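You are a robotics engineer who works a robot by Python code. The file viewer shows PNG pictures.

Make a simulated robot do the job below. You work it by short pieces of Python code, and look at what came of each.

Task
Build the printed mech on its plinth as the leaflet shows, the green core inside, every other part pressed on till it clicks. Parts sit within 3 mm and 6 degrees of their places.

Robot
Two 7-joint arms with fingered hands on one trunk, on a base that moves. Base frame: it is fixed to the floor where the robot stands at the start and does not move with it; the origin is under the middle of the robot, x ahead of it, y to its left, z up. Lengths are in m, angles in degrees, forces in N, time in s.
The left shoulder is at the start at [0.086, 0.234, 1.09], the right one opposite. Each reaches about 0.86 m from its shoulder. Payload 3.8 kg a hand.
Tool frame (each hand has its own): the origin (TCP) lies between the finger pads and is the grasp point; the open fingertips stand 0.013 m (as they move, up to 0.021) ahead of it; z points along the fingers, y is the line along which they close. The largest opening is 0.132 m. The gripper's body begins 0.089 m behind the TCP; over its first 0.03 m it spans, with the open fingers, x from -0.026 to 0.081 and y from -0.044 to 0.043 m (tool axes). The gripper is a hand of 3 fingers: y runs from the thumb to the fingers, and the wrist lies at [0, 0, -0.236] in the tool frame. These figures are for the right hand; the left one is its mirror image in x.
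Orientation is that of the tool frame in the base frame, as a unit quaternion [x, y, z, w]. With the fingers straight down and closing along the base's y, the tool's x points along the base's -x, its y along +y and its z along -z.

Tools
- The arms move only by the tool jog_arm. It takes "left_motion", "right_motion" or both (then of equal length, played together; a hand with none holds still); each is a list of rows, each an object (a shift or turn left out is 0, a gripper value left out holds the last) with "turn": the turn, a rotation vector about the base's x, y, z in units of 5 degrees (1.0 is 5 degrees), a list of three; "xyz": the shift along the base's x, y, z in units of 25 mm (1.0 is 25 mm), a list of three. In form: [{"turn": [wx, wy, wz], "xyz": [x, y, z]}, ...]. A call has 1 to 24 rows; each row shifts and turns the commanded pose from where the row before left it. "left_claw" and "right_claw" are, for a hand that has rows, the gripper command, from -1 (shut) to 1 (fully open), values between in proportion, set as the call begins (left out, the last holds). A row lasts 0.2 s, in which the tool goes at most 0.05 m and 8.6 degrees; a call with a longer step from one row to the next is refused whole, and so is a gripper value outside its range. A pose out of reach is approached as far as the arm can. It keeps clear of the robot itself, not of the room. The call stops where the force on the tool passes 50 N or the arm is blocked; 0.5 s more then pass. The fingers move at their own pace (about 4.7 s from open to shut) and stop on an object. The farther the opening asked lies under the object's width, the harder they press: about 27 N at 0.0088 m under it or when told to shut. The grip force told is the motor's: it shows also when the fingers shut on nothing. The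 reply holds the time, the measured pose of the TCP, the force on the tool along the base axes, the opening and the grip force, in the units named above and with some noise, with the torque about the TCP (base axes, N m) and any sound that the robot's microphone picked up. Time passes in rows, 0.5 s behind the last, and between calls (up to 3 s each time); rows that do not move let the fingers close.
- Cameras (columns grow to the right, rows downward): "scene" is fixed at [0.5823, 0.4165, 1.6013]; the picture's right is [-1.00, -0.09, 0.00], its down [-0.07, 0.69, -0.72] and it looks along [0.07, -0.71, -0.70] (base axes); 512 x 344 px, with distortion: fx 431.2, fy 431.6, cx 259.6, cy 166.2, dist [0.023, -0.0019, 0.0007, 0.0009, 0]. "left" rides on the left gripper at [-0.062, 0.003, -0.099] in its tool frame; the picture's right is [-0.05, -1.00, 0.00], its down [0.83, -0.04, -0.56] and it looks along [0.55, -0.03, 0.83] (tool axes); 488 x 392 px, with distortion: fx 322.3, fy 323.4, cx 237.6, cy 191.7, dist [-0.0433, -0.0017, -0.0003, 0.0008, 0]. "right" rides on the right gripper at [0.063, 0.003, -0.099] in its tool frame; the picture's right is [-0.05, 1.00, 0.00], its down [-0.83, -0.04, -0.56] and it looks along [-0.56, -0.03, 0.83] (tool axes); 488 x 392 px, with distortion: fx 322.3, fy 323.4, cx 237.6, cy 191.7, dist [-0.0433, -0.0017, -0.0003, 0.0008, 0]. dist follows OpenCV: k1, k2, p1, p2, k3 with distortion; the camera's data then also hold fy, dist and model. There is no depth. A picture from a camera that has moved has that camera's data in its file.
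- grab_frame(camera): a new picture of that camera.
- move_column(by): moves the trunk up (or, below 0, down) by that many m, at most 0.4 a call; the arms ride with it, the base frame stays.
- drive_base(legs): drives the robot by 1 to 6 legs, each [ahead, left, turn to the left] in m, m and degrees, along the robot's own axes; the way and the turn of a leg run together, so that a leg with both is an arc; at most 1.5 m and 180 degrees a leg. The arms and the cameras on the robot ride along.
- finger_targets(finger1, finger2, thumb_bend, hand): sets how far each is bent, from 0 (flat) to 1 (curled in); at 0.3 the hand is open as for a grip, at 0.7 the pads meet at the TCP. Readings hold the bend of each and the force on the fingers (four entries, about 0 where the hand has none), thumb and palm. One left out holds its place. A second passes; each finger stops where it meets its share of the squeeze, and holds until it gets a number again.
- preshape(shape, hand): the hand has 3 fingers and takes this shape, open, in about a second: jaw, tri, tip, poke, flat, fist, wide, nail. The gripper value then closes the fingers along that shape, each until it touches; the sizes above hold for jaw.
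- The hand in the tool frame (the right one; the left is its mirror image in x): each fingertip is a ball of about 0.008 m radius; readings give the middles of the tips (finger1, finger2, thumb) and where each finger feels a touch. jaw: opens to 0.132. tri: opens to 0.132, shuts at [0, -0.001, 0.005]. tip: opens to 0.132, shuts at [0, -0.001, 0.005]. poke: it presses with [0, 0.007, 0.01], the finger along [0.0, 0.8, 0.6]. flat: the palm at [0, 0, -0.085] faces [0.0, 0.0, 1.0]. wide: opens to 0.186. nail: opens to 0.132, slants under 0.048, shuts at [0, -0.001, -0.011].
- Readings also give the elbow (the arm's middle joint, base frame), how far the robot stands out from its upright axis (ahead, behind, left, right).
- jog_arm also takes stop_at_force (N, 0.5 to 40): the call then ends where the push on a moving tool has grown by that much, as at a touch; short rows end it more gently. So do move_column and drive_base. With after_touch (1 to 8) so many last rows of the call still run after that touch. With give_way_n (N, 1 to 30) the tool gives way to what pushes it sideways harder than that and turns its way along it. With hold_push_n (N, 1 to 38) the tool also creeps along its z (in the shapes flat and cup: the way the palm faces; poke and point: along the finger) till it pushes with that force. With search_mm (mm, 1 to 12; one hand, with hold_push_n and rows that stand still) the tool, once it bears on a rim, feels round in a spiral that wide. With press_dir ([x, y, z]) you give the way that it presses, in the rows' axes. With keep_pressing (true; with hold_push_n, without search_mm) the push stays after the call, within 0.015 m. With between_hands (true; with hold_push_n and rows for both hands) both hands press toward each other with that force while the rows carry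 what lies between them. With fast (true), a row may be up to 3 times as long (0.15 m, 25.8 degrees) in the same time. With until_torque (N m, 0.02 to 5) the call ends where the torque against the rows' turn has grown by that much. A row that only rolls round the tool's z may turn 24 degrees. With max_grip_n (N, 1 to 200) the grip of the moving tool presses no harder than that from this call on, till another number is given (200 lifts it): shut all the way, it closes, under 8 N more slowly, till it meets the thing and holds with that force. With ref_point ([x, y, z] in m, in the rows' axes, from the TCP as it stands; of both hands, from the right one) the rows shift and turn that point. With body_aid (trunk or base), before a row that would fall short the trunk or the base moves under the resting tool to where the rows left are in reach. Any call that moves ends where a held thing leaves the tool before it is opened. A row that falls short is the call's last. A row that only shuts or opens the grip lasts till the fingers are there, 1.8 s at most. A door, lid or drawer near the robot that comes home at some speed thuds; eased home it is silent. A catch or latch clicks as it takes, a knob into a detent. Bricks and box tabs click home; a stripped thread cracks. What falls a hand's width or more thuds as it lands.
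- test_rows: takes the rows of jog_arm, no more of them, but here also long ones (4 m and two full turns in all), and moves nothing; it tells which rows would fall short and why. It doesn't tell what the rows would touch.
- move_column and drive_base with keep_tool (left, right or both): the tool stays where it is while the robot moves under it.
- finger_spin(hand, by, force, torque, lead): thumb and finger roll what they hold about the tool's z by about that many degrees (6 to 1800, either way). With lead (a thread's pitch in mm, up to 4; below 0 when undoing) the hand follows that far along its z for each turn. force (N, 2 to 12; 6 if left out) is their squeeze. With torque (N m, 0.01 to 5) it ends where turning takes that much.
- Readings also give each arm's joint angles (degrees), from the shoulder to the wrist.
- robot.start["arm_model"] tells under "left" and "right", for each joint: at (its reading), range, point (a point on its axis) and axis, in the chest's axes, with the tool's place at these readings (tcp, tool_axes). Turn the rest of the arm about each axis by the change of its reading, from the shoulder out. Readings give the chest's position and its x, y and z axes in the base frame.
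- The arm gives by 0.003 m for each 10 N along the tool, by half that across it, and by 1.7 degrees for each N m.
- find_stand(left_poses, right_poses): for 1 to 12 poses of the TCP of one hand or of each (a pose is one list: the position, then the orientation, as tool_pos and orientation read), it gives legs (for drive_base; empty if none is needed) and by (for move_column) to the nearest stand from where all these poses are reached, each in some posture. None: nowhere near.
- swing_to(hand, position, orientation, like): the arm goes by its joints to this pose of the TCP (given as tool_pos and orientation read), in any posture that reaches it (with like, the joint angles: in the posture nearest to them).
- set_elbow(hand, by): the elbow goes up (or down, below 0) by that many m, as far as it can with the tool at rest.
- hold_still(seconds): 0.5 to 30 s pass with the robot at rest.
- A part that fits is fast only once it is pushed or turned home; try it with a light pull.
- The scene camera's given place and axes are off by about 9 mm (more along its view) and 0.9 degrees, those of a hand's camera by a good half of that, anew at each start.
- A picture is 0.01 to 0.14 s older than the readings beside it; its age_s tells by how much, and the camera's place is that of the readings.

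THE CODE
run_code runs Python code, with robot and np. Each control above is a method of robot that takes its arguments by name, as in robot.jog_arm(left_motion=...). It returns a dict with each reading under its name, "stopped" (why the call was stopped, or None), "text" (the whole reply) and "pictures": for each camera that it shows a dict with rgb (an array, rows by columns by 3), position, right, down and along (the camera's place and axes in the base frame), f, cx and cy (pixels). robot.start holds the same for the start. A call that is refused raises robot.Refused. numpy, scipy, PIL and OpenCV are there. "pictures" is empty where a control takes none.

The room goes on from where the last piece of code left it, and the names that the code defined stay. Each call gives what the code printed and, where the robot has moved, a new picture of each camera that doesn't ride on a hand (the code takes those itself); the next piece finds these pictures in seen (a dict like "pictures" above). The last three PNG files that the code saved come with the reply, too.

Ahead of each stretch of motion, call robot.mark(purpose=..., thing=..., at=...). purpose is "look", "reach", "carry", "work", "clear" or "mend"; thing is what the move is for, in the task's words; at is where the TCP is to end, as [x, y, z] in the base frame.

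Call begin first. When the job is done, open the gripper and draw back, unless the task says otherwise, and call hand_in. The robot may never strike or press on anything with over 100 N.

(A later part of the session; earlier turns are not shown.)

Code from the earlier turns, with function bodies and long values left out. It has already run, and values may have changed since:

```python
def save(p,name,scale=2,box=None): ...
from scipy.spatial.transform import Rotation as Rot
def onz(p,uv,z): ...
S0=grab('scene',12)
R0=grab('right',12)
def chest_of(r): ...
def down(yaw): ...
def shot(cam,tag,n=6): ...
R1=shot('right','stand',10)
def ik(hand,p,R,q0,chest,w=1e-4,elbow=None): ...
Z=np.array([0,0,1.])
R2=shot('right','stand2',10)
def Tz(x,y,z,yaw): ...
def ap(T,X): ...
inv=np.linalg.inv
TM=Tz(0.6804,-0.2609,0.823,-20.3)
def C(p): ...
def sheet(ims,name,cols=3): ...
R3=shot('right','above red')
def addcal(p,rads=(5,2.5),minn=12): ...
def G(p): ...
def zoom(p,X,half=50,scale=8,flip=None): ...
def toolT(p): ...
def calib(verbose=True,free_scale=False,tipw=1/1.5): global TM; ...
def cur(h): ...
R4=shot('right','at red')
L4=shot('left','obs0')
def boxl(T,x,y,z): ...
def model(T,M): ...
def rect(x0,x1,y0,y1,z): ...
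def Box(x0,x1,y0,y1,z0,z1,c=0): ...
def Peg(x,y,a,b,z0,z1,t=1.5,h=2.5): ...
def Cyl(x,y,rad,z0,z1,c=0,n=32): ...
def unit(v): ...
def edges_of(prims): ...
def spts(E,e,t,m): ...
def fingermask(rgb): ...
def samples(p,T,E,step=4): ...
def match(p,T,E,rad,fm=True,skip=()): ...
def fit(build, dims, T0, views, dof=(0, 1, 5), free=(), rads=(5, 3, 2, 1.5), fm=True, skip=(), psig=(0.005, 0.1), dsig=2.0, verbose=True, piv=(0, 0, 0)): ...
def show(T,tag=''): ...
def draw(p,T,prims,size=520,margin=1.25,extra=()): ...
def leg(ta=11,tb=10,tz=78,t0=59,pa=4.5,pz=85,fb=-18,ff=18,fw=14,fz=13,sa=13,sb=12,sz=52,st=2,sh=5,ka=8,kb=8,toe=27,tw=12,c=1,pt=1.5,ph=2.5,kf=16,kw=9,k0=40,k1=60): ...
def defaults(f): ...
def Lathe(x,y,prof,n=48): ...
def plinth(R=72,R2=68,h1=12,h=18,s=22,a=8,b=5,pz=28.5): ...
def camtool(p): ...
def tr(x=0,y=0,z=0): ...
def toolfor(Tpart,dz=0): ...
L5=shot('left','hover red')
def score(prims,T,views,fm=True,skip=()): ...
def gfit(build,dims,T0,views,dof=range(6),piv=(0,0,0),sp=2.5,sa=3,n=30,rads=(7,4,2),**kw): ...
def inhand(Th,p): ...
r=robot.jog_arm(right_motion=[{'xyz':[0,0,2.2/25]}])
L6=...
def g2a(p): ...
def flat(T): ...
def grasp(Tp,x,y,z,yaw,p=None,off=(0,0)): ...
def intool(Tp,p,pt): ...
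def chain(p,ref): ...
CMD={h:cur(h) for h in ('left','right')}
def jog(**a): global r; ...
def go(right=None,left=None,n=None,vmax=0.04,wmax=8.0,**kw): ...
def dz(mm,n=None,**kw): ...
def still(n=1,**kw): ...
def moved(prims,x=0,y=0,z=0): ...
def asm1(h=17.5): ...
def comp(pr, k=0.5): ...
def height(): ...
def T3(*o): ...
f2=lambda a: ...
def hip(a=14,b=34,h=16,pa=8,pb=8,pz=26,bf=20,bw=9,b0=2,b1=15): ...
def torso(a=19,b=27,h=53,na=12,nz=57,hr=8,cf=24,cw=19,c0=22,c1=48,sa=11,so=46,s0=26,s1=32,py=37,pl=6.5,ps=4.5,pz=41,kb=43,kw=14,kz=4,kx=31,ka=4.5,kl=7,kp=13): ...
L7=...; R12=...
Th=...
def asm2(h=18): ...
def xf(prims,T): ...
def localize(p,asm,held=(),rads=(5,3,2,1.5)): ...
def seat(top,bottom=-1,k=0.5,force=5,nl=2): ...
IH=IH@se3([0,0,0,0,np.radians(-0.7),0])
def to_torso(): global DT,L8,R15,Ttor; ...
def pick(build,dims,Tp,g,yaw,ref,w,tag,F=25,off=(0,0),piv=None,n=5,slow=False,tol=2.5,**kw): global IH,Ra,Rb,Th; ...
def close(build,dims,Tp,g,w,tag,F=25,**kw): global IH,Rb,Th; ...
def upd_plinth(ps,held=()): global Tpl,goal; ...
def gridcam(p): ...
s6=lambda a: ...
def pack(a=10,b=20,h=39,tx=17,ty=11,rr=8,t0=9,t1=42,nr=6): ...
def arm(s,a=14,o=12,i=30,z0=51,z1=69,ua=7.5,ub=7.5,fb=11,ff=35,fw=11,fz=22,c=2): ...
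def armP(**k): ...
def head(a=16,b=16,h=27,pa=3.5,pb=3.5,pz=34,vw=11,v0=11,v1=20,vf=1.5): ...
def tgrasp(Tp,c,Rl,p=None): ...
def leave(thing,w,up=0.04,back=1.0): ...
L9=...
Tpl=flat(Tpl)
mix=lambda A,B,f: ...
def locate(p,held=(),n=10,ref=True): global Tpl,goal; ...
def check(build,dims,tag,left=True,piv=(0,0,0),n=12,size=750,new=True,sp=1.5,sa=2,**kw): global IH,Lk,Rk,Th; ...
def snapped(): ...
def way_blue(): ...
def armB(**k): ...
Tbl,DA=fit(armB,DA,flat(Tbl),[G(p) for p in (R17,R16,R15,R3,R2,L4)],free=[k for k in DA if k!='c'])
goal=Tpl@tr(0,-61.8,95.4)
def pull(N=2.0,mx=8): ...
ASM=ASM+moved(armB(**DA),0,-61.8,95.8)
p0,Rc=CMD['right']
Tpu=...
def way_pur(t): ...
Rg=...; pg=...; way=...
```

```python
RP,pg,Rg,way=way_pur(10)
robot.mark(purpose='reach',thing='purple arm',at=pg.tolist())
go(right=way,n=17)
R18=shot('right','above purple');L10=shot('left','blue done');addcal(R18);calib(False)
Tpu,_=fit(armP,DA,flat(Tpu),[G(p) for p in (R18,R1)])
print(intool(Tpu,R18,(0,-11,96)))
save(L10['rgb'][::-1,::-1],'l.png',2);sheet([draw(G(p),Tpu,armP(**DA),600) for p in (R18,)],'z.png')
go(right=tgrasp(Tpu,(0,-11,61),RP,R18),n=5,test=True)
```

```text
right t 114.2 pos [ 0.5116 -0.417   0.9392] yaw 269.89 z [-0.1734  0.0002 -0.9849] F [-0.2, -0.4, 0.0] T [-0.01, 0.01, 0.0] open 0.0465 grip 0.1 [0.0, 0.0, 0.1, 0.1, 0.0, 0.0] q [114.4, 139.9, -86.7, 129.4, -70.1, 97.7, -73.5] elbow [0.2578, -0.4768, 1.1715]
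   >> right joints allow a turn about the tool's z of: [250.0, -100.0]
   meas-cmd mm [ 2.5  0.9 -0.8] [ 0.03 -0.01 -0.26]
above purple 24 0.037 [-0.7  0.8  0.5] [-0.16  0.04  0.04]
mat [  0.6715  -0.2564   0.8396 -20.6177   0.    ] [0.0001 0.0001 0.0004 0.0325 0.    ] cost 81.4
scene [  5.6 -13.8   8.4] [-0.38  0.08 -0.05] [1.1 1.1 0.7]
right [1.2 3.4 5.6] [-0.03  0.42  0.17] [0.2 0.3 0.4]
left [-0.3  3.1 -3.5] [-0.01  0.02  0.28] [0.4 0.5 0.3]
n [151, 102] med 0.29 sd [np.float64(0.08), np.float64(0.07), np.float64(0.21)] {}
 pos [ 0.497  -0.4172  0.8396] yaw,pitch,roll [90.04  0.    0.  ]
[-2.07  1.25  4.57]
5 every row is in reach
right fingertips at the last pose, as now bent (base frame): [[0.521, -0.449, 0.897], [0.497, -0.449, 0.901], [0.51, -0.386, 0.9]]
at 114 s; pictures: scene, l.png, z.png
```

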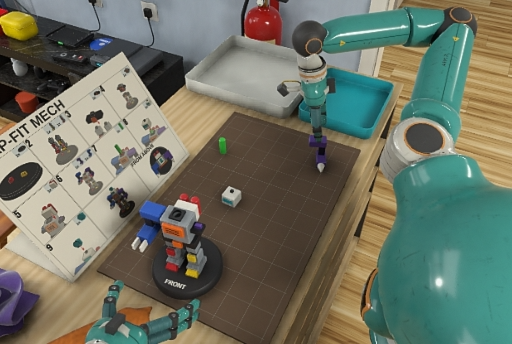

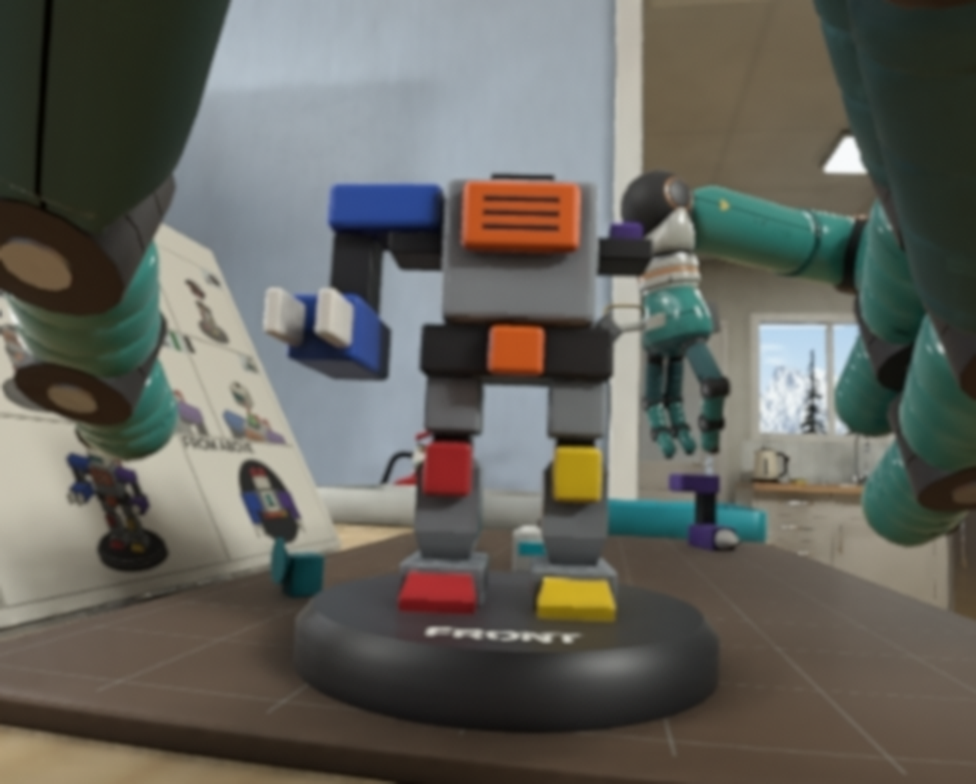

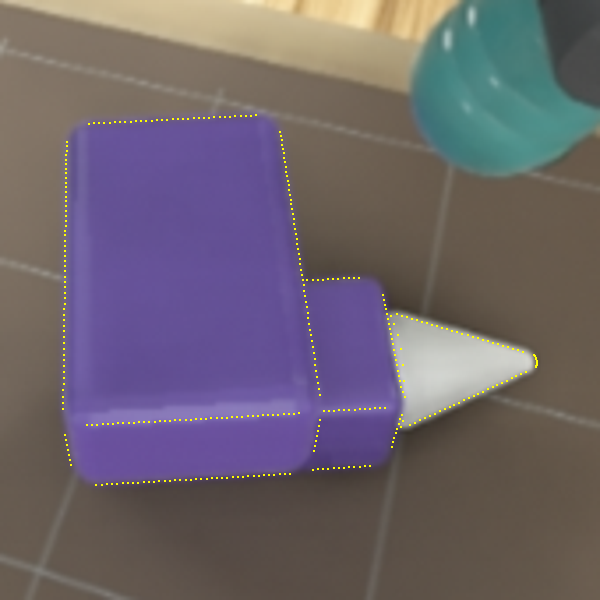

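```python
def check(build,dims,tag,left=True,piv=(0,0,0),n=12,size=750,new=True,sp=1.5,sa=2,**kw):
    global IH,Rk,Lk,Th
    if new: Rk=shot('right',tag,4);Lk=shot('left',tag,4)
    prims=build(**dims);T0=toolT(Rk)@IH;held=xf(prims,inv(Tpl)@T0)
    locate(Rk,held,n=6);localize(Lk,ASM,held)
    occ=xf(ASM[18:19],inv(T0)@Tpl);b=lambda:prims+occ;kw['skip']=[len(prims)]
    Th=gfit(b,{},T0,[G(Rk)],piv=piv,sp=sp,sa=sa,n=n,rads=(5,3,2),**kw);show(inv(goal)@Th,'right only')
    if left: Th,_=fit(b,{},Th,[G(Rk),G(Lk)],dof=range(6),piv=piv,rads=(3,2,1.5),verbose=False,**kw)
    IH=inhand(Th,Rk);show(inv(goal)@Th,'REL GOAL')
    al=ASM[15:]+xf(prims,inv(Tpl)@Th)
    sheet([draw(G(Rk),Tpl,al,size,1.05),draw(G(Lk),Tpl,al,size,1.05)],'z.png')
go(right=tgrasp(Tpu,(0,-10.5,61),RP,R18),n=5)
Ra=shot('right','at purple');addcal(Ra,minn=8);calib(False)
Tpu,_=fit(armP,DA,flat(Tpu),[G(Ra)]);e=intool(Tpu,Ra,(0,-10.5,61));print(e)
print('tips in part',(ap(inv(g2a(Ra)@Tpu)@toolT(Ra),r['right_fingertips'])*1e3).round(1))
if abs(e-[0,0,4.5]).max()<2.6 and close(armP,DA,Tpu,(0,-11,55),0.018,'purple',F=24):
    goal=Tpl@tr(0,61.8,95.8)
    p0,Rc=CMD['right'];pe,Re=toolfor(goal@tr(0,4),15)
    robot.mark(purpose='carry',thing='purple arm',at=toolfor(goal)[0].tolist())
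    way=[(p0+[0.005,0.005,0.04],Rc),(p0+[0.06,0.1,0.10],mix(Rc,Re,0.5)),toolfor(goal@tr(-90,22),18),toolfor(goal@tr(-10,14),18),(pe,Re)]
    if go(right=way,test=True,vmax=0.032):
        go(right=way,vmax=0.032)
        check(armP,DA,'purple beside',piv=(0,-12,55),n=20)
        sheet([zoom(G(Lk),ap(Th,[0,-0.015,0.05]),40,10)[0].rotate(180)],'o.png')
```

```text
right t 115.7 pos [ 0.5077 -0.4195  0.9056] yaw 269.9 z [-0.1734 -0.0018 -0.9849] F [0.6, 0.0, 0.2] T [0.01, -0.01, -0.01] open 0.0465 grip 0.0 [0.0, 0.0, 0.0, 0.0, 0.0, 0.1] q [113.1, 140.3, -92.4, 131.1, -74.0, 91.8, -73.9] elbow [0.2584, -0.4715, 1.1735]
   >> right joints allow a turn about the tool's z of: [250.0, -100.0]
   meas-cmd mm [-0.7  1.1  0.2] [-0.2   0.1   0.05]
at purple 15 0.025 [-0.7 -0.8  0.7] [ 0.06 -0.09 -0.02]
mat [  0.6715  -0.2563   0.8395 -20.6246   0.    ] [0.0001 0.0001 0.0004 0.0313 0.    ] cost 83.4
scene [  5.5 -13.7   8.5] [-0.38  0.08 -0.05] [1.  1.1 0.7]
right [1.2 3.4 5.7] [-0.03  0.42  0.17] [0.1 0.3 0.4]
left [-0.2  3.  -3.5] [-0.01  0.02  0.28] [0.4 0.5 0.3]
n [189] med 0.48 sd [np.float64(0.09), np.float64(0.07), np.float64(0.17)] {}
 pos [ 0.497  -0.4169  0.8395] yaw,pitch,roll [90.16  0.    0.  ]
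[0.38 0.   4.9 ]
tips in part [[-31.9 -21.1  59.6]
 [-30.    1.5  62.7]
 [ 32.1 -10.4  61.1]]
right t 117.0 pos [ 0.5078 -0.4196  0.9054] yaw 269.9 z [-0.1734 -0.0018 -0.9849] F [0.4, -0.2, 0.2] T [-0.01, 0.04, 0.01] open 0.0246 grip 20.1 [9.9, 10.3, 0.1, 0.1, 20.0, 0.1] q [113.1, 140.3, -92.4, 131.1, -74.1, 91.8, -73.9] elbow [0.2584, -0.4715, 1.1735]
   >> left_mean force: [-0.15, 0.1, 0.0]
   >> right_mean force: [-0.09, -0.05, 0.02]
   >> right_touch: [[0.0119, 0.0133, 0.0045], [-0.0111, 0.0133, 0.0049], [0.0, -0.0139, 0.0042]]
   >> right joints allow a turn about the tool's z of: [250.0, -100.0]
   meas-cmd mm [-0.6  1.   0. ] [-0.2   0.07  0.03]
[[0.0123, 0.0194, 0.0048], [-0.0123, 0.0194, 0.004], [0.0003, -0.0207, 0.0034]]
scores [96, 96, 96, 96, 95, 95, 95, 95, 94, 93, 91, 91]
n [156] med 0.3 sd [np.float64(0.06), np.float64(0.16), np.float64(0.23), np.float64(0.11), np.float64(0.14), np.float64(0.19)] {}
 pos [ 0.4982 -0.417   0.8408] yaw,pitch,roll [89.83  0.42 -0.7 ]
moved by grip pos [-0.0001 -0.0013  0.0012] yaw,pitch,roll [-0.33  0.42 -0.7 ]
16 every row is in reach
right fingertips at the last pose, as now bent (base frame): [[0.721, -0.076, 1.006], [0.699, -0.07, 1.011], [0.721, -0.035, 1.011]]
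right t 120.6 pos [ 0.7196 -0.0547  1.015 ] yaw 254.28 z [-0.1797  0.0529 -0.9823] F [0.7, -0.5, -0.3] T [0.0, -0.03, 0.02] open 0.0247 grip 19.5 [9.4, 9.6, 0.0, 0.0, 19.2, 0.1] q [126.2, 64.0, -73.3, 99.9, -60.0, 99.5, -4.2] elbow [0.6242, -0.3298, 1.1923]
   >> right_touch: [[0.0118, 0.0142, 0.0054], [-0.0119, 0.0133, 0.0047], [0.0004, -0.0147, 0.0047]]
   >> right joints allow a turn about the tool's z of: [200.0, -170.0]
   meas-cmd mm [2.2 1.8 0.7] [-0.25 -0.01  0.08]
code17:32: RuntimeWarning: divide by zero encountered in scalar divide
  mg=min(0.45,(Cc[k]+0.3)/L3[k]+2/Lp[k]);n=max(1,int(Lp[k]*(1-2*mg)/step+1))
scores [116, 116, 116, 116, 64, 53]
n [221] med 0.4 sd [np.float64(0.04), np.float64(0.04), np.float64(0.11)] {}
 pos [ 0.7691 -0.0704  0.8395] yaw,pitch,roll [75.73  0.    0.  ]
plinth change pos [-0.0001 -0.0003 -0.001 ] yaw,pitch,roll [1.85 0.   0.  ]
 loc left 680 0 0.38 [-0.   0.2 -1.4] [ 0.02 -0.04  0.01]
scores [86, 85, 77, 75, 73, 67, 64, 63, 63, 63, 62, 62]
n [135] med 0.18 sd [np.float64(0.06), np.float64(0.21), np.float64(0.34), np.float64(0.14), np.float64(0.15), np.float64(0.19)] {}
 pos [ 0.7071 -0.0492  0.9498] yaw,pitch,roll [73.48  0.04  1.14]
right only pos [0.0053 0.0031 0.0152] yaw,pitch,roll [-2.33  0.04  1.14]
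REL GOAL pos [0.0051 0.0017 0.0156] yaw,pitch,roll [-2.11  0.16  0.25]
at 121 s; pictures: scene, g.png, z.png, o.png
```

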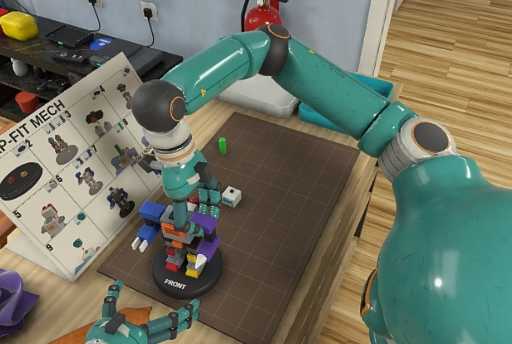

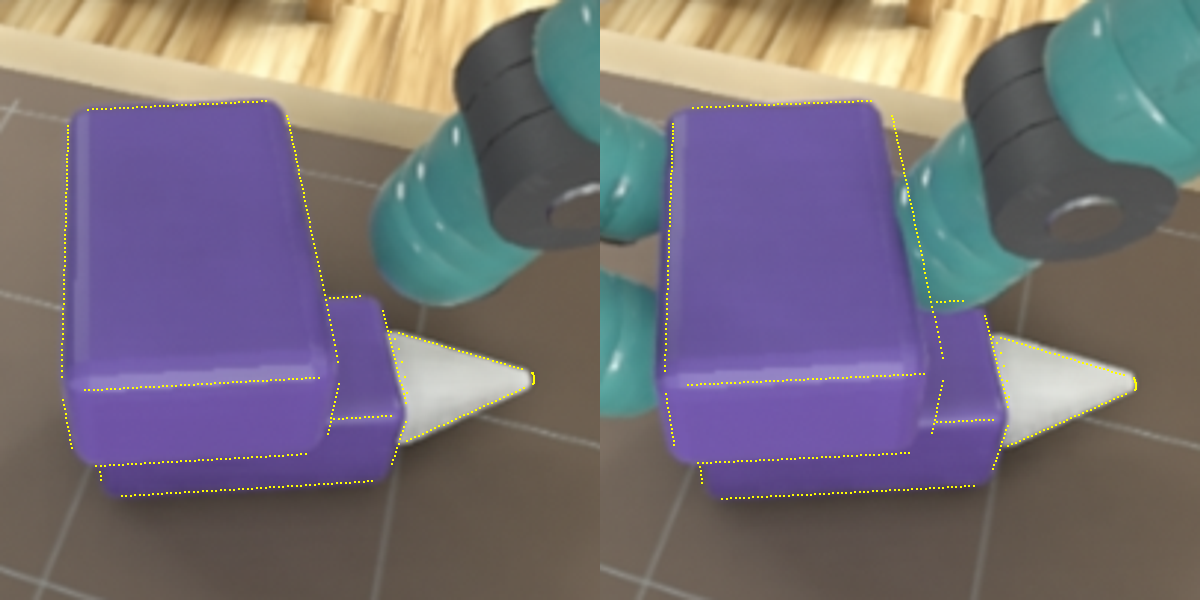

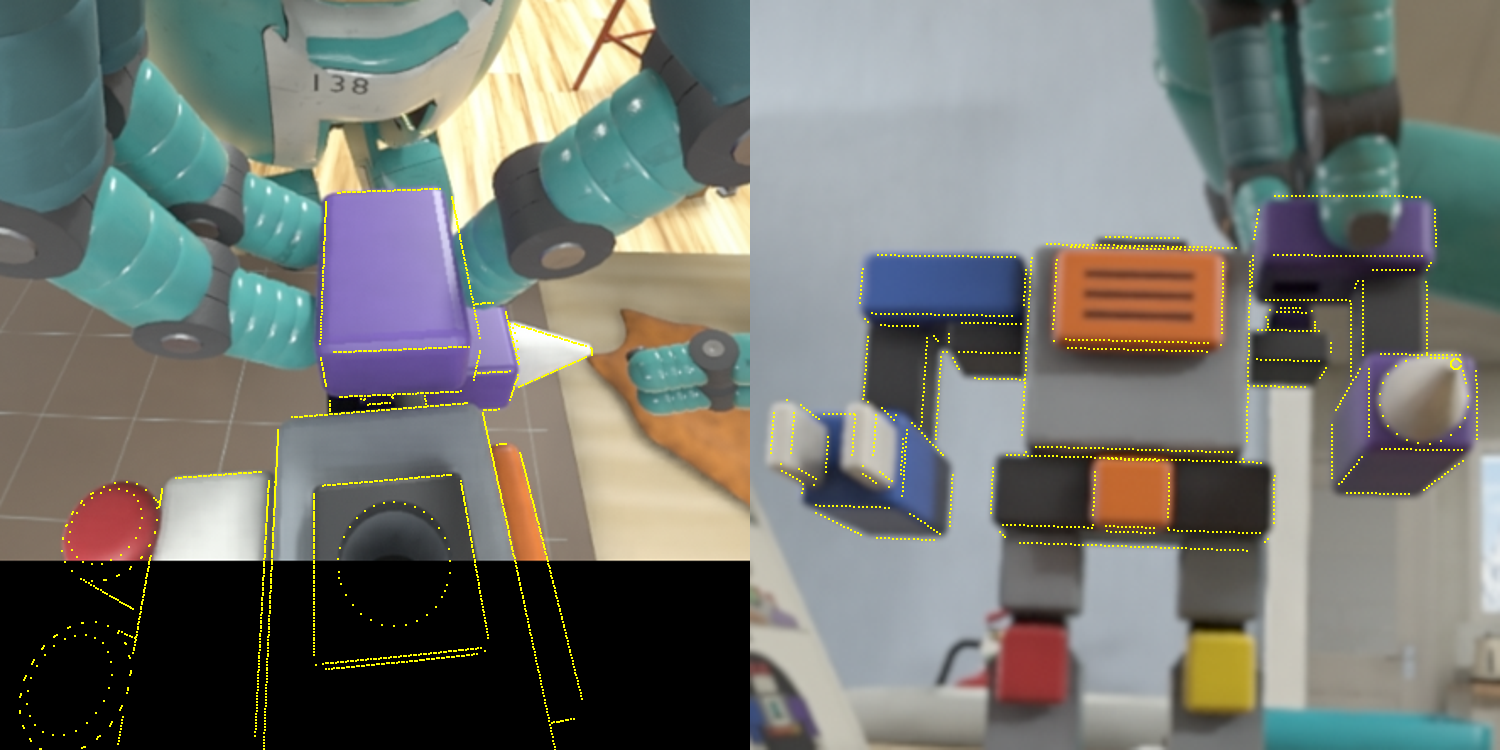

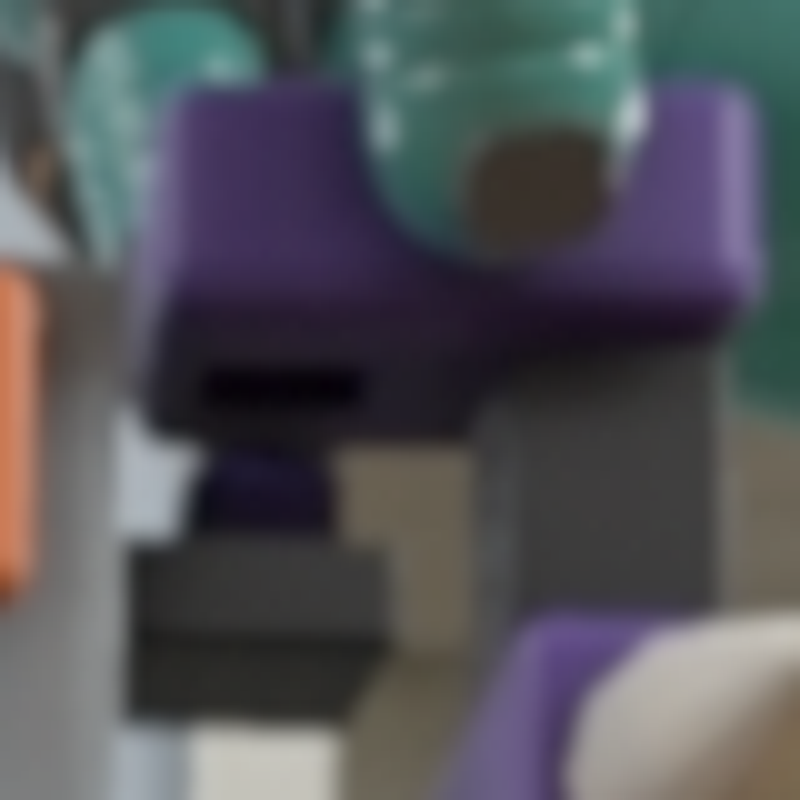

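```python
import warnings;warnings.filterwarnings('ignore')
for nm,p in dict(L5=L5,L6=L6,L7=L7,L8=L8,L9=L9,L10=L10,Lk=Lk).items():
    # the FRONT lettering as a check of the plinth's turn
    g=p['rgb'].min(2);sl=(slice(65,83),slice(185,285));w=(g[sl]-120).clip(0);jj,ii=np.meshgrid(np.arange(185,285),np.arange(65,83))
    uv=((w*jj).sum()/w.sum(),(w*ii).sum()/w.sum());print(nm,np.round(uv,1),onz(C(p),uv,TM[2,3]+0.018))
Tpl=flat(Tpl);goal=Tpl@tr(0,61.8,95.8)
check(armP,DA,'',piv=(0,-12,55),n=30,new=False,fm=False)
sheet([draw(G(Rk),Th,armP(**DA),750),draw(G(Rk),Tpl,ASM[18:22],750)],'o.png')
```

```text
L5 [234.5  73.7] [ 0.7798 -0.0236  0.8575]
L6 [235.5  73.9] [ 0.7802 -0.0245  0.8575]
L7 [236.7  73.9] [ 0.7803 -0.0238  0.8575]
L8 [237.1  74. ] [ 0.7804 -0.0273  0.8575]
L9 [236.9  73.7] [ 0.7806 -0.0253  0.8575]
L10 [237.4  74. ] [ 0.781  -0.0243  0.8575]
Lk [235.7  73.9] [ 0.7802 -0.0243  0.8575]
scores [113, 113, 113, 80, 72, 66]
n [213] med 0.4 sd [np.float64(0.04), np.float64(0.04), np.float64(0.1)] {}
 pos [ 0.7691 -0.0704  0.8395] yaw,pitch,roll [75.71  0.    0.  ]
plinth change pos [ 0.     -0.     -0.0007] yaw,pitch,roll [-0.02  0.    0.  ]
 loc left 678 0 0.39 [-0.   0.2 -1.4] [ 0.02 -0.04  0.  ]
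scores [91, 91, 88, 87, 87, 86, 86, 85, 85, 85, 82, 80]
n [163] med 0.24 sd [np.float64(0.06), np.float64(0.16), np.float64(0.24), np.float64(0.2), np.float64(0.14), np.float64(0.21)] {}
 pos [ 0.7073 -0.0492  0.9497] yaw,pitch,roll [73.08 -0.84  0.96]
right only pos [0.0053 0.003  0.015 ] yaw,pitch,roll [-2.72 -0.84  0.96]
REL GOAL pos [0.0053 0.002  0.0151] yaw,pitch,roll [-2.51 -0.97  0.24]
at 121 s; pictures: z.png, o.png
```

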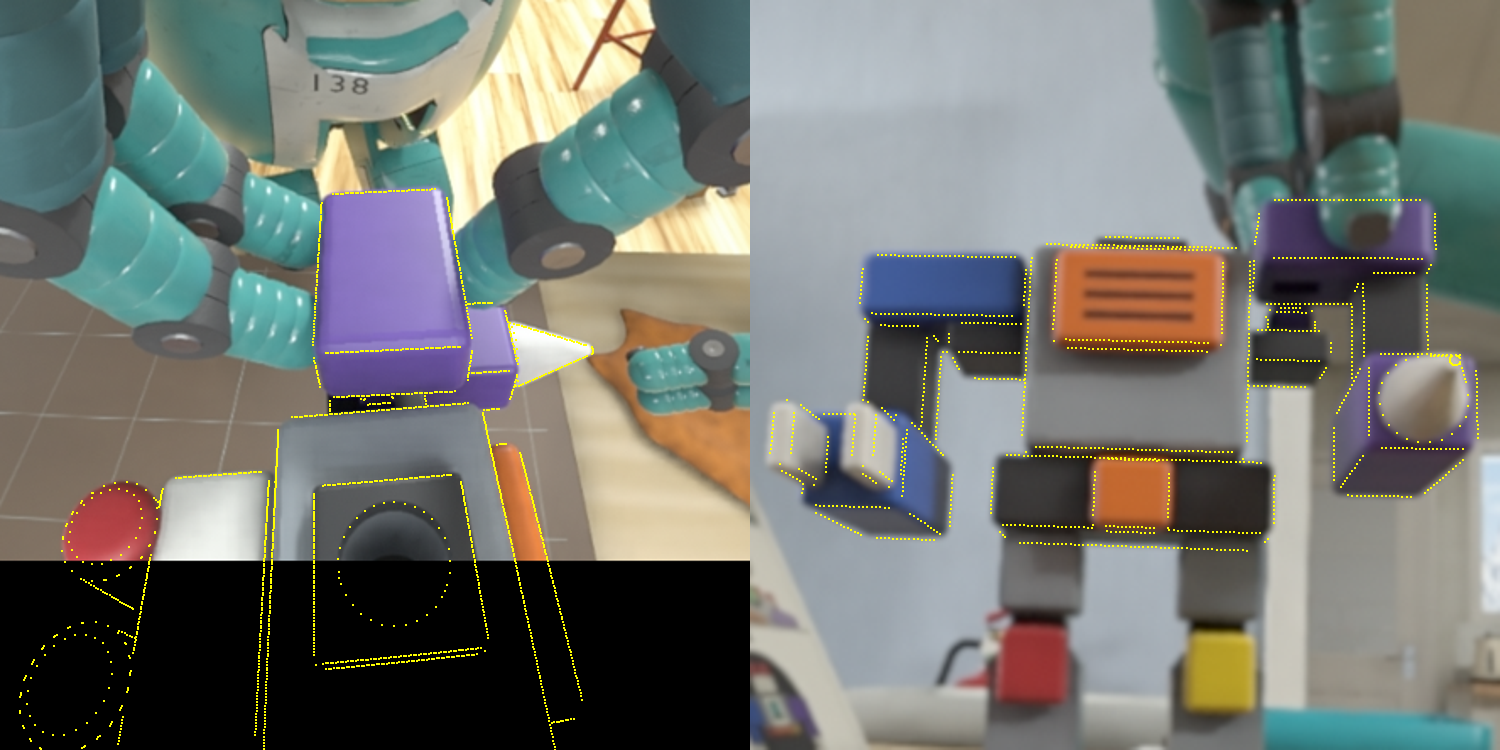

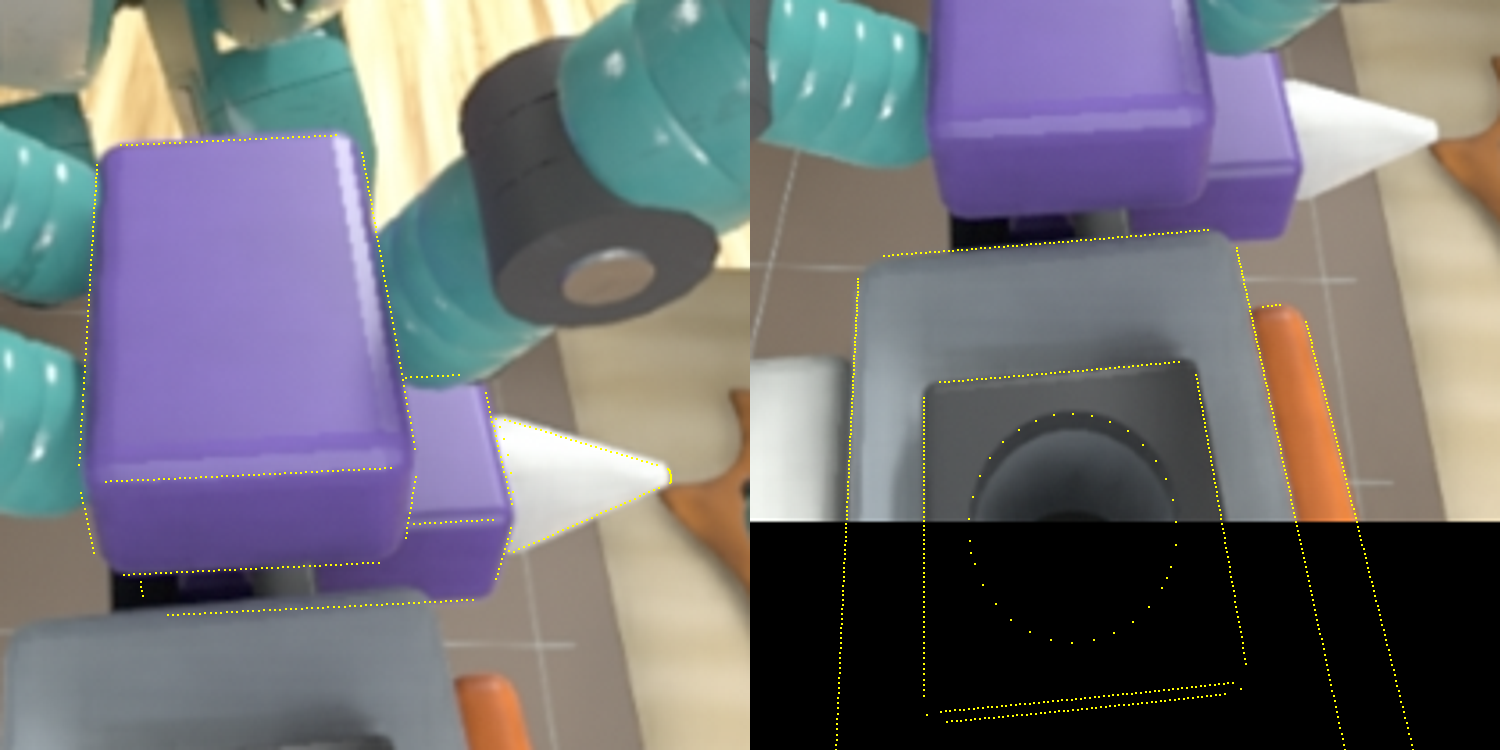

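```python
go(right=comp(toolfor(goal,12),0.5),n=3)
check(armP,DA,'purple over peg',piv=(0,-12,55),n=12,fm=False)
e=(inv(goal)@Th@tr(0,-22.7,53))[:3,3]*1e3-[0,-22.7,53];print('socket error',e)
if abs(e[:2]).max()<1.5:
    robot.mark(purpose='work',thing='purple arm',at=toolfor(goal)[0].tolist())
    seat(11,k=0.7,nl=1)
    if height()<6 and not snapped(): dz(-max(height(),0)-3.5,stop_at_force=14)
    check(armP,DA,'purple pressed',piv=(0,-12,55),n=12,fm=False)
```

```text
right t 121.5 pos [ 0.7195 -0.058   1.012 ] yaw 256.55 z [-0.1747  0.0327 -0.9841] F [0.1, 0.1, -0.7] T [0.01, -0.01, -0.01] open 0.0247 grip 20.1 [9.5, 9.8, 0.0, 0.0, 19.2, 0.0] q [125.9, 63.9, -73.3, 100.1, -60.7, 100.3, -6.3] elbow [0.625, -0.3251, 1.1907]
   >> right_touch: [[0.0116, 0.0141, 0.0057], [-0.0106, 0.0142, 0.0043], [0.0004, -0.0141, 0.0043]]
   >> right joints allow a turn about the tool's z of: [190.0, -170.0]
   meas-cmd mm [1.  1.2 0.8] [ 0.18 -0.31 -0.18]
scores [121, 121, 121, 121, 82, 67]
n [231] med 0.4 sd [np.float64(0.04), np.float64(0.05), np.float64(0.11)] {}
 pos [ 0.7686 -0.0701  0.8395] yaw,pitch,roll [75.82  0.    0.  ]
plinth change pos [0.0001 0.0004 0.0001] yaw,pitch,roll [0.09 0.   0.  ]
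 loc left 686 0 0.4 [ 0.2  0.4 -1.2] [ 0.03 -0.16  0.01]
scores [87, 87, 80, 79, 74, 66, 59, 57, 57, 56, 53, 43]
n [147] med 0.2 sd [np.float64(0.05), np.float64(0.2), np.float64(0.19), np.float64(0.22), np.float64(0.13), np.float64(0.19)] {}
 pos [ 0.7076 -0.0537  0.9458] yaw,pitch,roll [75.79 -0.6  -1.45]
right only pos [0.001  0.0011 0.011 ] yaw,pitch,roll [-0.1  -0.6  -1.45]
REL GOAL pos [0.0009 0.0001 0.0117] yaw,pitch,roll [-0.1  -0.48 -1.71]
socket error [ 0.3967  1.6646 12.3869]
at 122 s; pictures: scene, z.png
```

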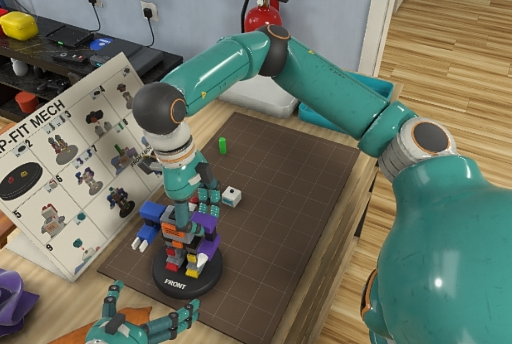

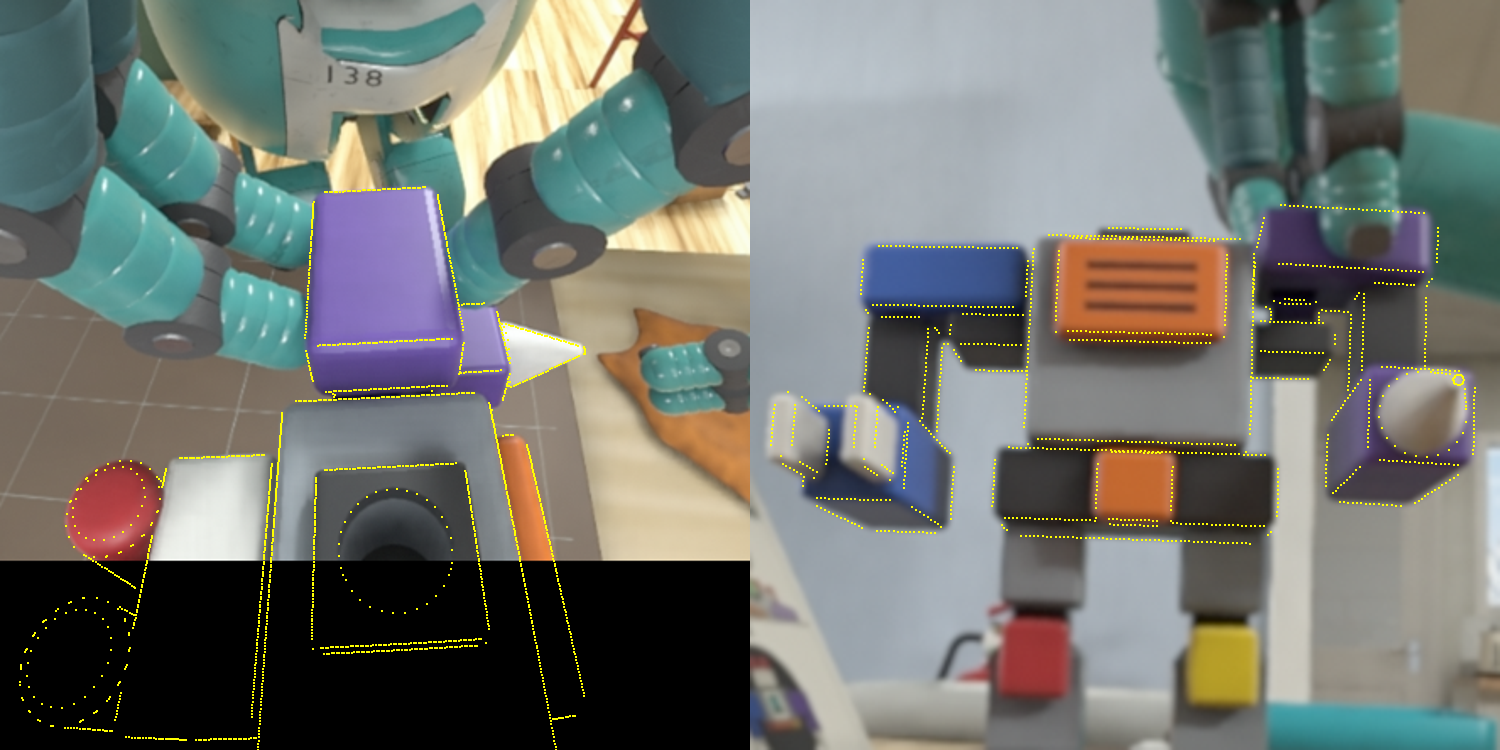

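```python
def leftfit(build,dims,piv,**kw):
    global Th,IH
    Th=gfit(build,dims,Th,[G(Lk)],dof=(1,2,3),piv=piv,sp=1,sa=1.5,n=10,rads=(4,2),**kw);IH=inhand(Th,Rk);show(inv(goal)@Th,'REL GOAL (left)')
leftfit(armP,DA,(0,-5,40))
e=(inv(goal)@Th@tr(0,-22.7,53))[:3,3]*1e3-[0,-22.7,53];print('socket error',e)
q=G(Lk);q=dict(q);q['rgb']=255*(q['rgb']/255)**0.7
sheet([zoom(q,ap(Th,[0,-0.015,0.05]),40,9)[0].rotate(180),draw(G(Lk),Th,armP(**DA),720)],'o.png')
```

```text
scores [64, 64, 64, 64, 64, 63, 63, 63, 63, 42]
n [124] med 0.23 sd [np.float64(0.2), np.float64(0.12), np.float64(0.41)] {}
 pos [ 0.7082 -0.054   0.9467] yaw,pitch,roll [75.8  -0.48  0.21]
REL GOAL (left) pos [0.0009 0.0004 0.012 ] yaw,pitch,roll [-0.1  -0.48  0.21]
socket error [ 0.3985  0.2512 11.879 ]
at 122 s; pictures: o.png
```

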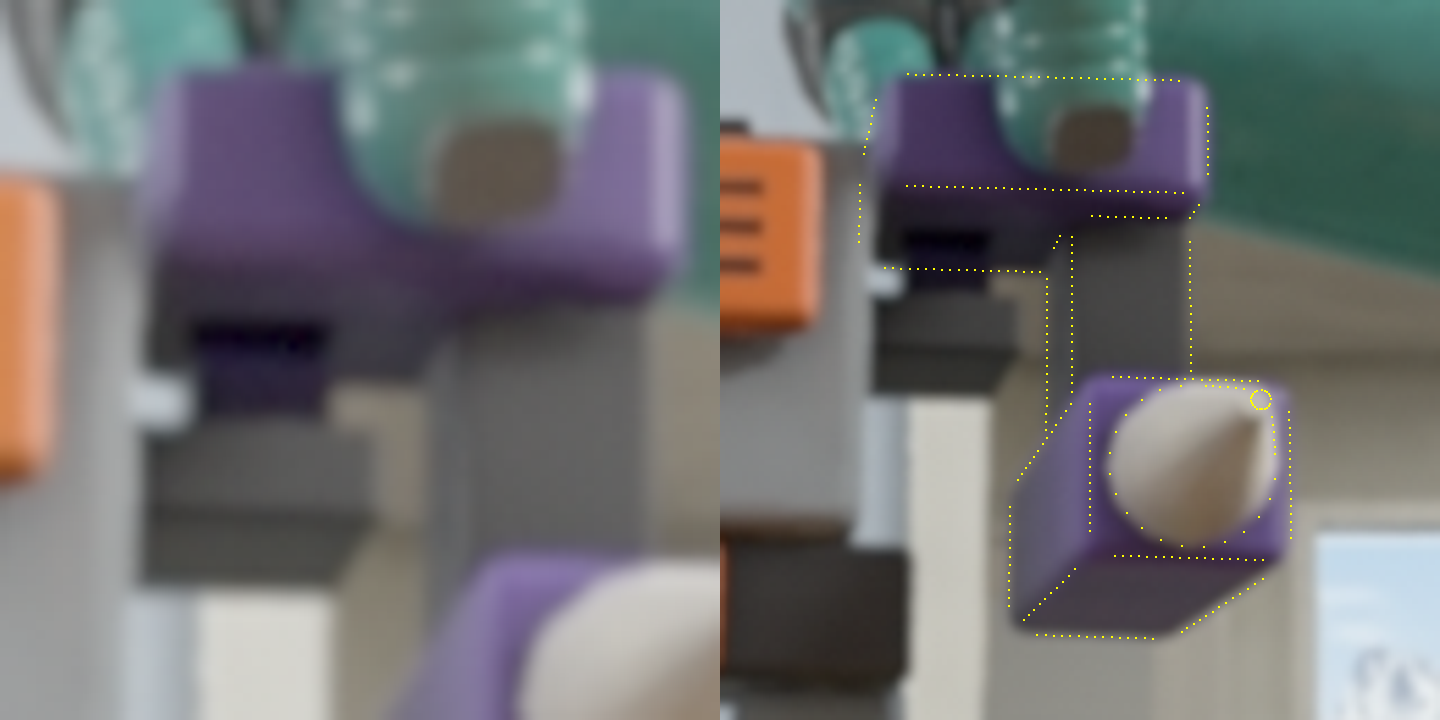

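```python
robot.mark(purpose='work',thing='purple arm',at=toolfor(goal)[0].tolist())
seat(11,k=0.7,nl=1)
sn=snapped()
if height()<6 and not sn: dz(-max(height(),0)-3.5,stop_at_force=14);sn=snapped()
check(armP,DA,'purple pressed',piv=(0,-12,55),n=12,fm=False);leftfit(armP,DA,(0,-5,40));print(sn)
def core(rr=6.5,h=42,c=1): return [Lathe(0,0,[(rr-c,0),(rr,c),(rr,h-c),(rr-c,h)],32)]
vs=[G(p) for p in (R4,R12,R15,R3,R2,L4)]
Tco,DC=fit(core,defaults(core),Tz(0.752,-0.421,TM[2,3],0),vs,dof=(0,1),free=['rr','h'],rads=(7,5,3,2,1.5))
sheet([draw(p,Tco,core(**DC),400) for p in vs],'o.png')
```

```text
right t 123.4 pos [ 0.7184 -0.0583  0.9998] yaw 257.08 z [-0.1741  0.0199 -0.9845] F [-1.7, 0.2, 3.3] T [0.0, 0.0, 0.01] open 0.0246 grip 20.1 [10.0, 10.1, 0.1, 0.1, 19.8, 0.0] q [125.2, 63.7, -74.7, 100.9, -61.6, 98.9, -6.8] elbow [0.6267, -0.3296, 1.1894]
   >> right_touch: [[0.0122, 0.015, 0.005], [-0.0107, 0.0144, 0.0054], [-0.0004, -0.0138, 0.0021]]
   >> right joints allow a turn about the tool's z of: [190.0, -170.0]
   >> heard: snap
   meas-cmd mm [ 0.5  0.6 -1. ] [ 0.06 -0.2   0.21]
height -2.0
scores [123, 123, 123, 89, 78, 78]
n [271] med 0.57 sd [np.float64(0.04), np.float64(0.04), np.float64(0.09)] {}
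 pos [ 0.7684 -0.0699  0.8395] yaw,pitch,roll [75.6  0.   0. ]
plinth change pos [ 0.      0.0005 -0.0003] yaw,pitch,roll [0.08 0.   0.  ]
 loc left 673 0 0.4 [ 0.1  0.4 -1.5] [ 0.04 -0.22 -0.13]
scores [75, 75, 73, 71, 69, 66, 66, 63, 61, 51, 43, 31]
n [99] med 0.14 sd [np.float64(0.05), np.float64(0.46), np.float64(0.27), np.float64(0.5), np.float64(0.15), np.float64(0.24)] {}
 pos [ 0.7071 -0.0536  0.9314] yaw,pitch,roll [75.89 -1.35 -4.16]
right only pos [ 0.001   0.0012 -0.0031] yaw,pitch,roll [-0.08 -1.35 -4.16]
REL GOAL pos [ 0.001   0.0012 -0.0031] yaw,pitch,roll [-0.06 -1.31 -4.19]
scores [34, 34, 30, 29, 29, 28, 25, 23, 22, 20]
n [99] med 0.29 sd [np.float64(0.29), np.float64(0.16), np.float64(0.58)] {}
 pos [ 0.7091 -0.0542  0.9322] yaw,pitch,roll [75.91 -1.31 -4.4 ]
REL GOAL (left) pos [ 0.001  -0.0009 -0.0023] yaw,pitch,roll [-0.06 -1.31 -4.4 ]
True
n [78, 49, 65, 74, 65, 66] med 0.24 sd [np.float64(0.05), np.float64(0.06)] {'rr': 7.9, 'h': 44.9}
 pos [ 0.751  -0.4203  0.8395] yaw,pitch,roll [0. 0. 0.]
at 123 s; pictures: scene, z.png, o.png
```

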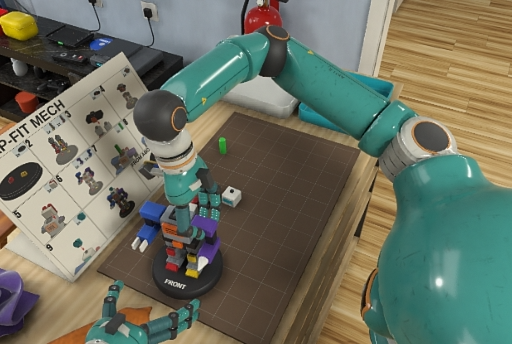

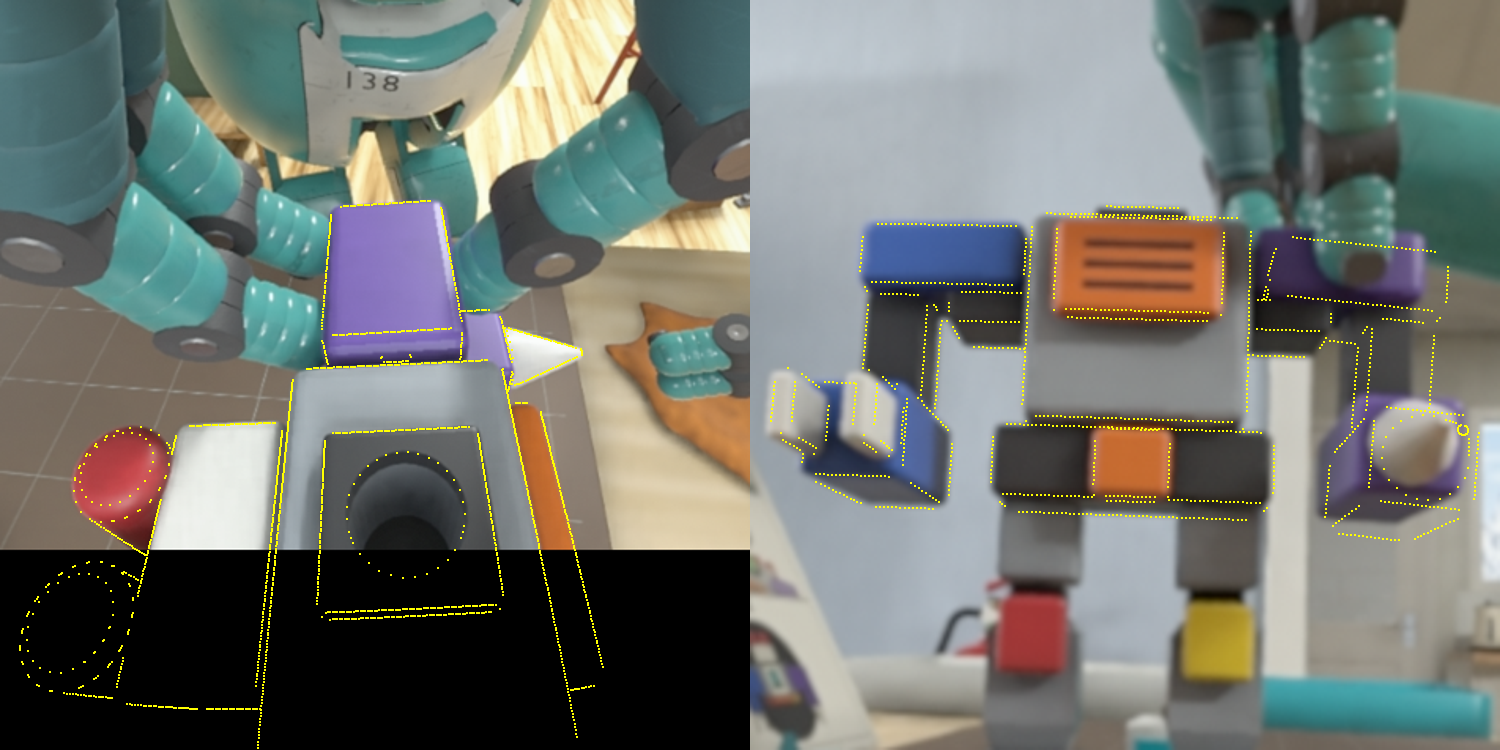

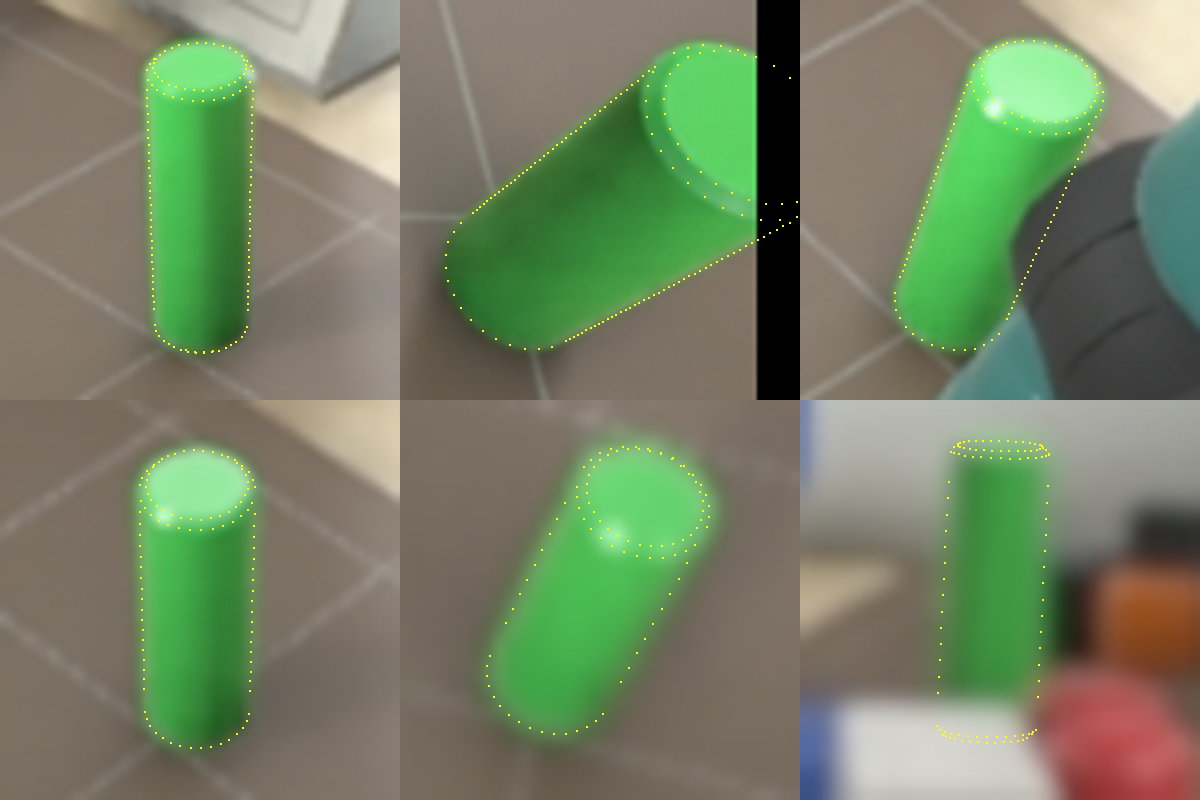

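```python
IH=inhand(goal,Rk)
ok=pull(2.5,6)
ASM=ASM+moved(armP(**DA),0,61.8,95.8)
if ok:
    leave('purple arm',0.044,back=1.5)
    p0,Rc=CMD['right'];Tco=Tz(*Tco[:2,3],TM[2,3],76);pg,Rg=grasp(Tco,0,0,44,180,off=(0,2.7))
    robot.mark(purpose='reach',thing='green core',at=pg.tolist())
    way=[(p0+[-0.004,0,0.045],Rc),(p0+[0,-0.06,0.05],mix(Rc,Rg,0.4)),(pg+[0,0.04,0.085],Rg),(pg+0.03*Z,Rg)]
    if r['right_opening']>0.039 and go(right=way+[(pg,Rg)],test=True):
        go(right=way,vmax=0.035)
        R19=shot('right','above core');L11=shot('left','arms done');addcal(R19);calib(False)
        Tco,DC=fit(core,DC,flat(Tco),[G(p) for p in (R19,R12,R4)],dof=(0,1),free=['rr','h'],fm=False)
        print(intool(Tco,R19,(0,0,44)))
        save(L11['rgb'][::-1,::-1],'l.png',2);sheet([draw(G(p),Tco,core(**DC),600,2) for p in (R19,)],'z.png')
```

```text
right t 125.0 pos [ 0.7186 -0.0594  1.0014] yaw 257.08 z [-0.1741  0.0199 -0.9845] F [0.6, 0.0, -0.2] T [0.02, -0.02, 0.01] open 0.0246 grip 20.4 [9.7, 9.8, 0.1, 0.0, 19.6, 0.1] q [125.3, 63.7, -74.6, 100.9, -61.5, 99.1, -6.7] elbow [0.6267, -0.3296, 1.1894]
   >> right_touch: [[0.0125, 0.0143, 0.005], [-0.0107, 0.0144, 0.0054], [0.0006, -0.0141, 0.0028]]
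   >> right joints allow a turn about the tool's z of: [190.0, -170.0]
   >> heard: pop
   >> stopped in row 6 (right hand): the force on the tool changed by as much as was asked; the commanded pose now lies on the row's line, as far along as the tool got
   meas-cmd mm [ 2.2  0.9 -5.9] [ 0.12 -0.28  0.21]
height -0.0 2.1
right t 126.1 pos [ 0.7189 -0.0591  0.9992] yaw 257.08 z [-0.1741  0.0199 -0.9845] F [0.4, 0.1, -0.5] T [0.02, 0.01, 0.03] open 0.0433 grip 0.0 [0.2, 0.0, 0.1, 0.1, 0.1, 0.0] q [125.0, 63.9, -74.6, 101.1, -61.7, 98.9, -6.8] elbow [0.624, -0.3277, 1.1891]
   >> left_mean force: [-0.08, -0.08, -0.01]
   >> right_mean force: [-0.24, 0.21, 0.82]
   >> right joints allow a turn about the tool's z of: [190.0, -170.0]
   >> heard: snap
   meas-cmd mm [-1.8  0.2 -0.3] [-0.08  0.09  0.04]
13 every row is in reach
right fingertips at the last pose, as now bent (base frame): [[0.755, -0.45, 0.879], [0.731, -0.445, 0.879], [0.758, -0.388, 0.88]]
right t 129.4 pos [ 0.7497 -0.4207  0.9145] yaw 255.52 z [-0.0037  0.0025 -1.    ] F [-0.2, 0.4, -0.3] T [0.02, 0.03, -0.01] open 0.0433 grip 0.1 [0.0, 0.0, 0.1, 0.1, 0.1, 0.0] q [100.3, 104.1, -75.3, 94.1, -75.4, 86.4, -59.4] elbow [0.4586, -0.4774, 1.1648]
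   >> right joints allow a turn about the tool's z of: [230.0, -110.0]
   meas-cmd mm [-2.8 -1.7  1.5] [ 0.2   0.36 -0.4 ]
above core 132 0.086 [0.  0.4 0.9] [-0.07 -0.11  0.04]
mat [  0.6715  -0.2564   0.8395 -20.6256   0.    ] [0.0001 0.0001 0.0004 0.031  0.    ] cost 86.9
scene [  5.5 -13.7   8.5] [-0.38  0.09 -0.05] [1.  1.1 0.7]
right [1.2 3.4 5.7] [-0.02  0.42  0.17] [0.1 0.3 0.4]
left [-0.2  3.  -3.5] [-0.01  0.02  0.28] [0.4 0.5 0.3]
n [82, 74, 94] med 0.22 sd [np.float64(0.05), np.float64(0.05)] {'rr': 8.0, 'h': 45.0}
 pos [ 0.7509 -0.4204  0.8395] yaw,pitch,roll [76.  0.  0.]
[ 2.26  0.84 32.16]
at 129 s; pictures: scene, l.png, z.png
```

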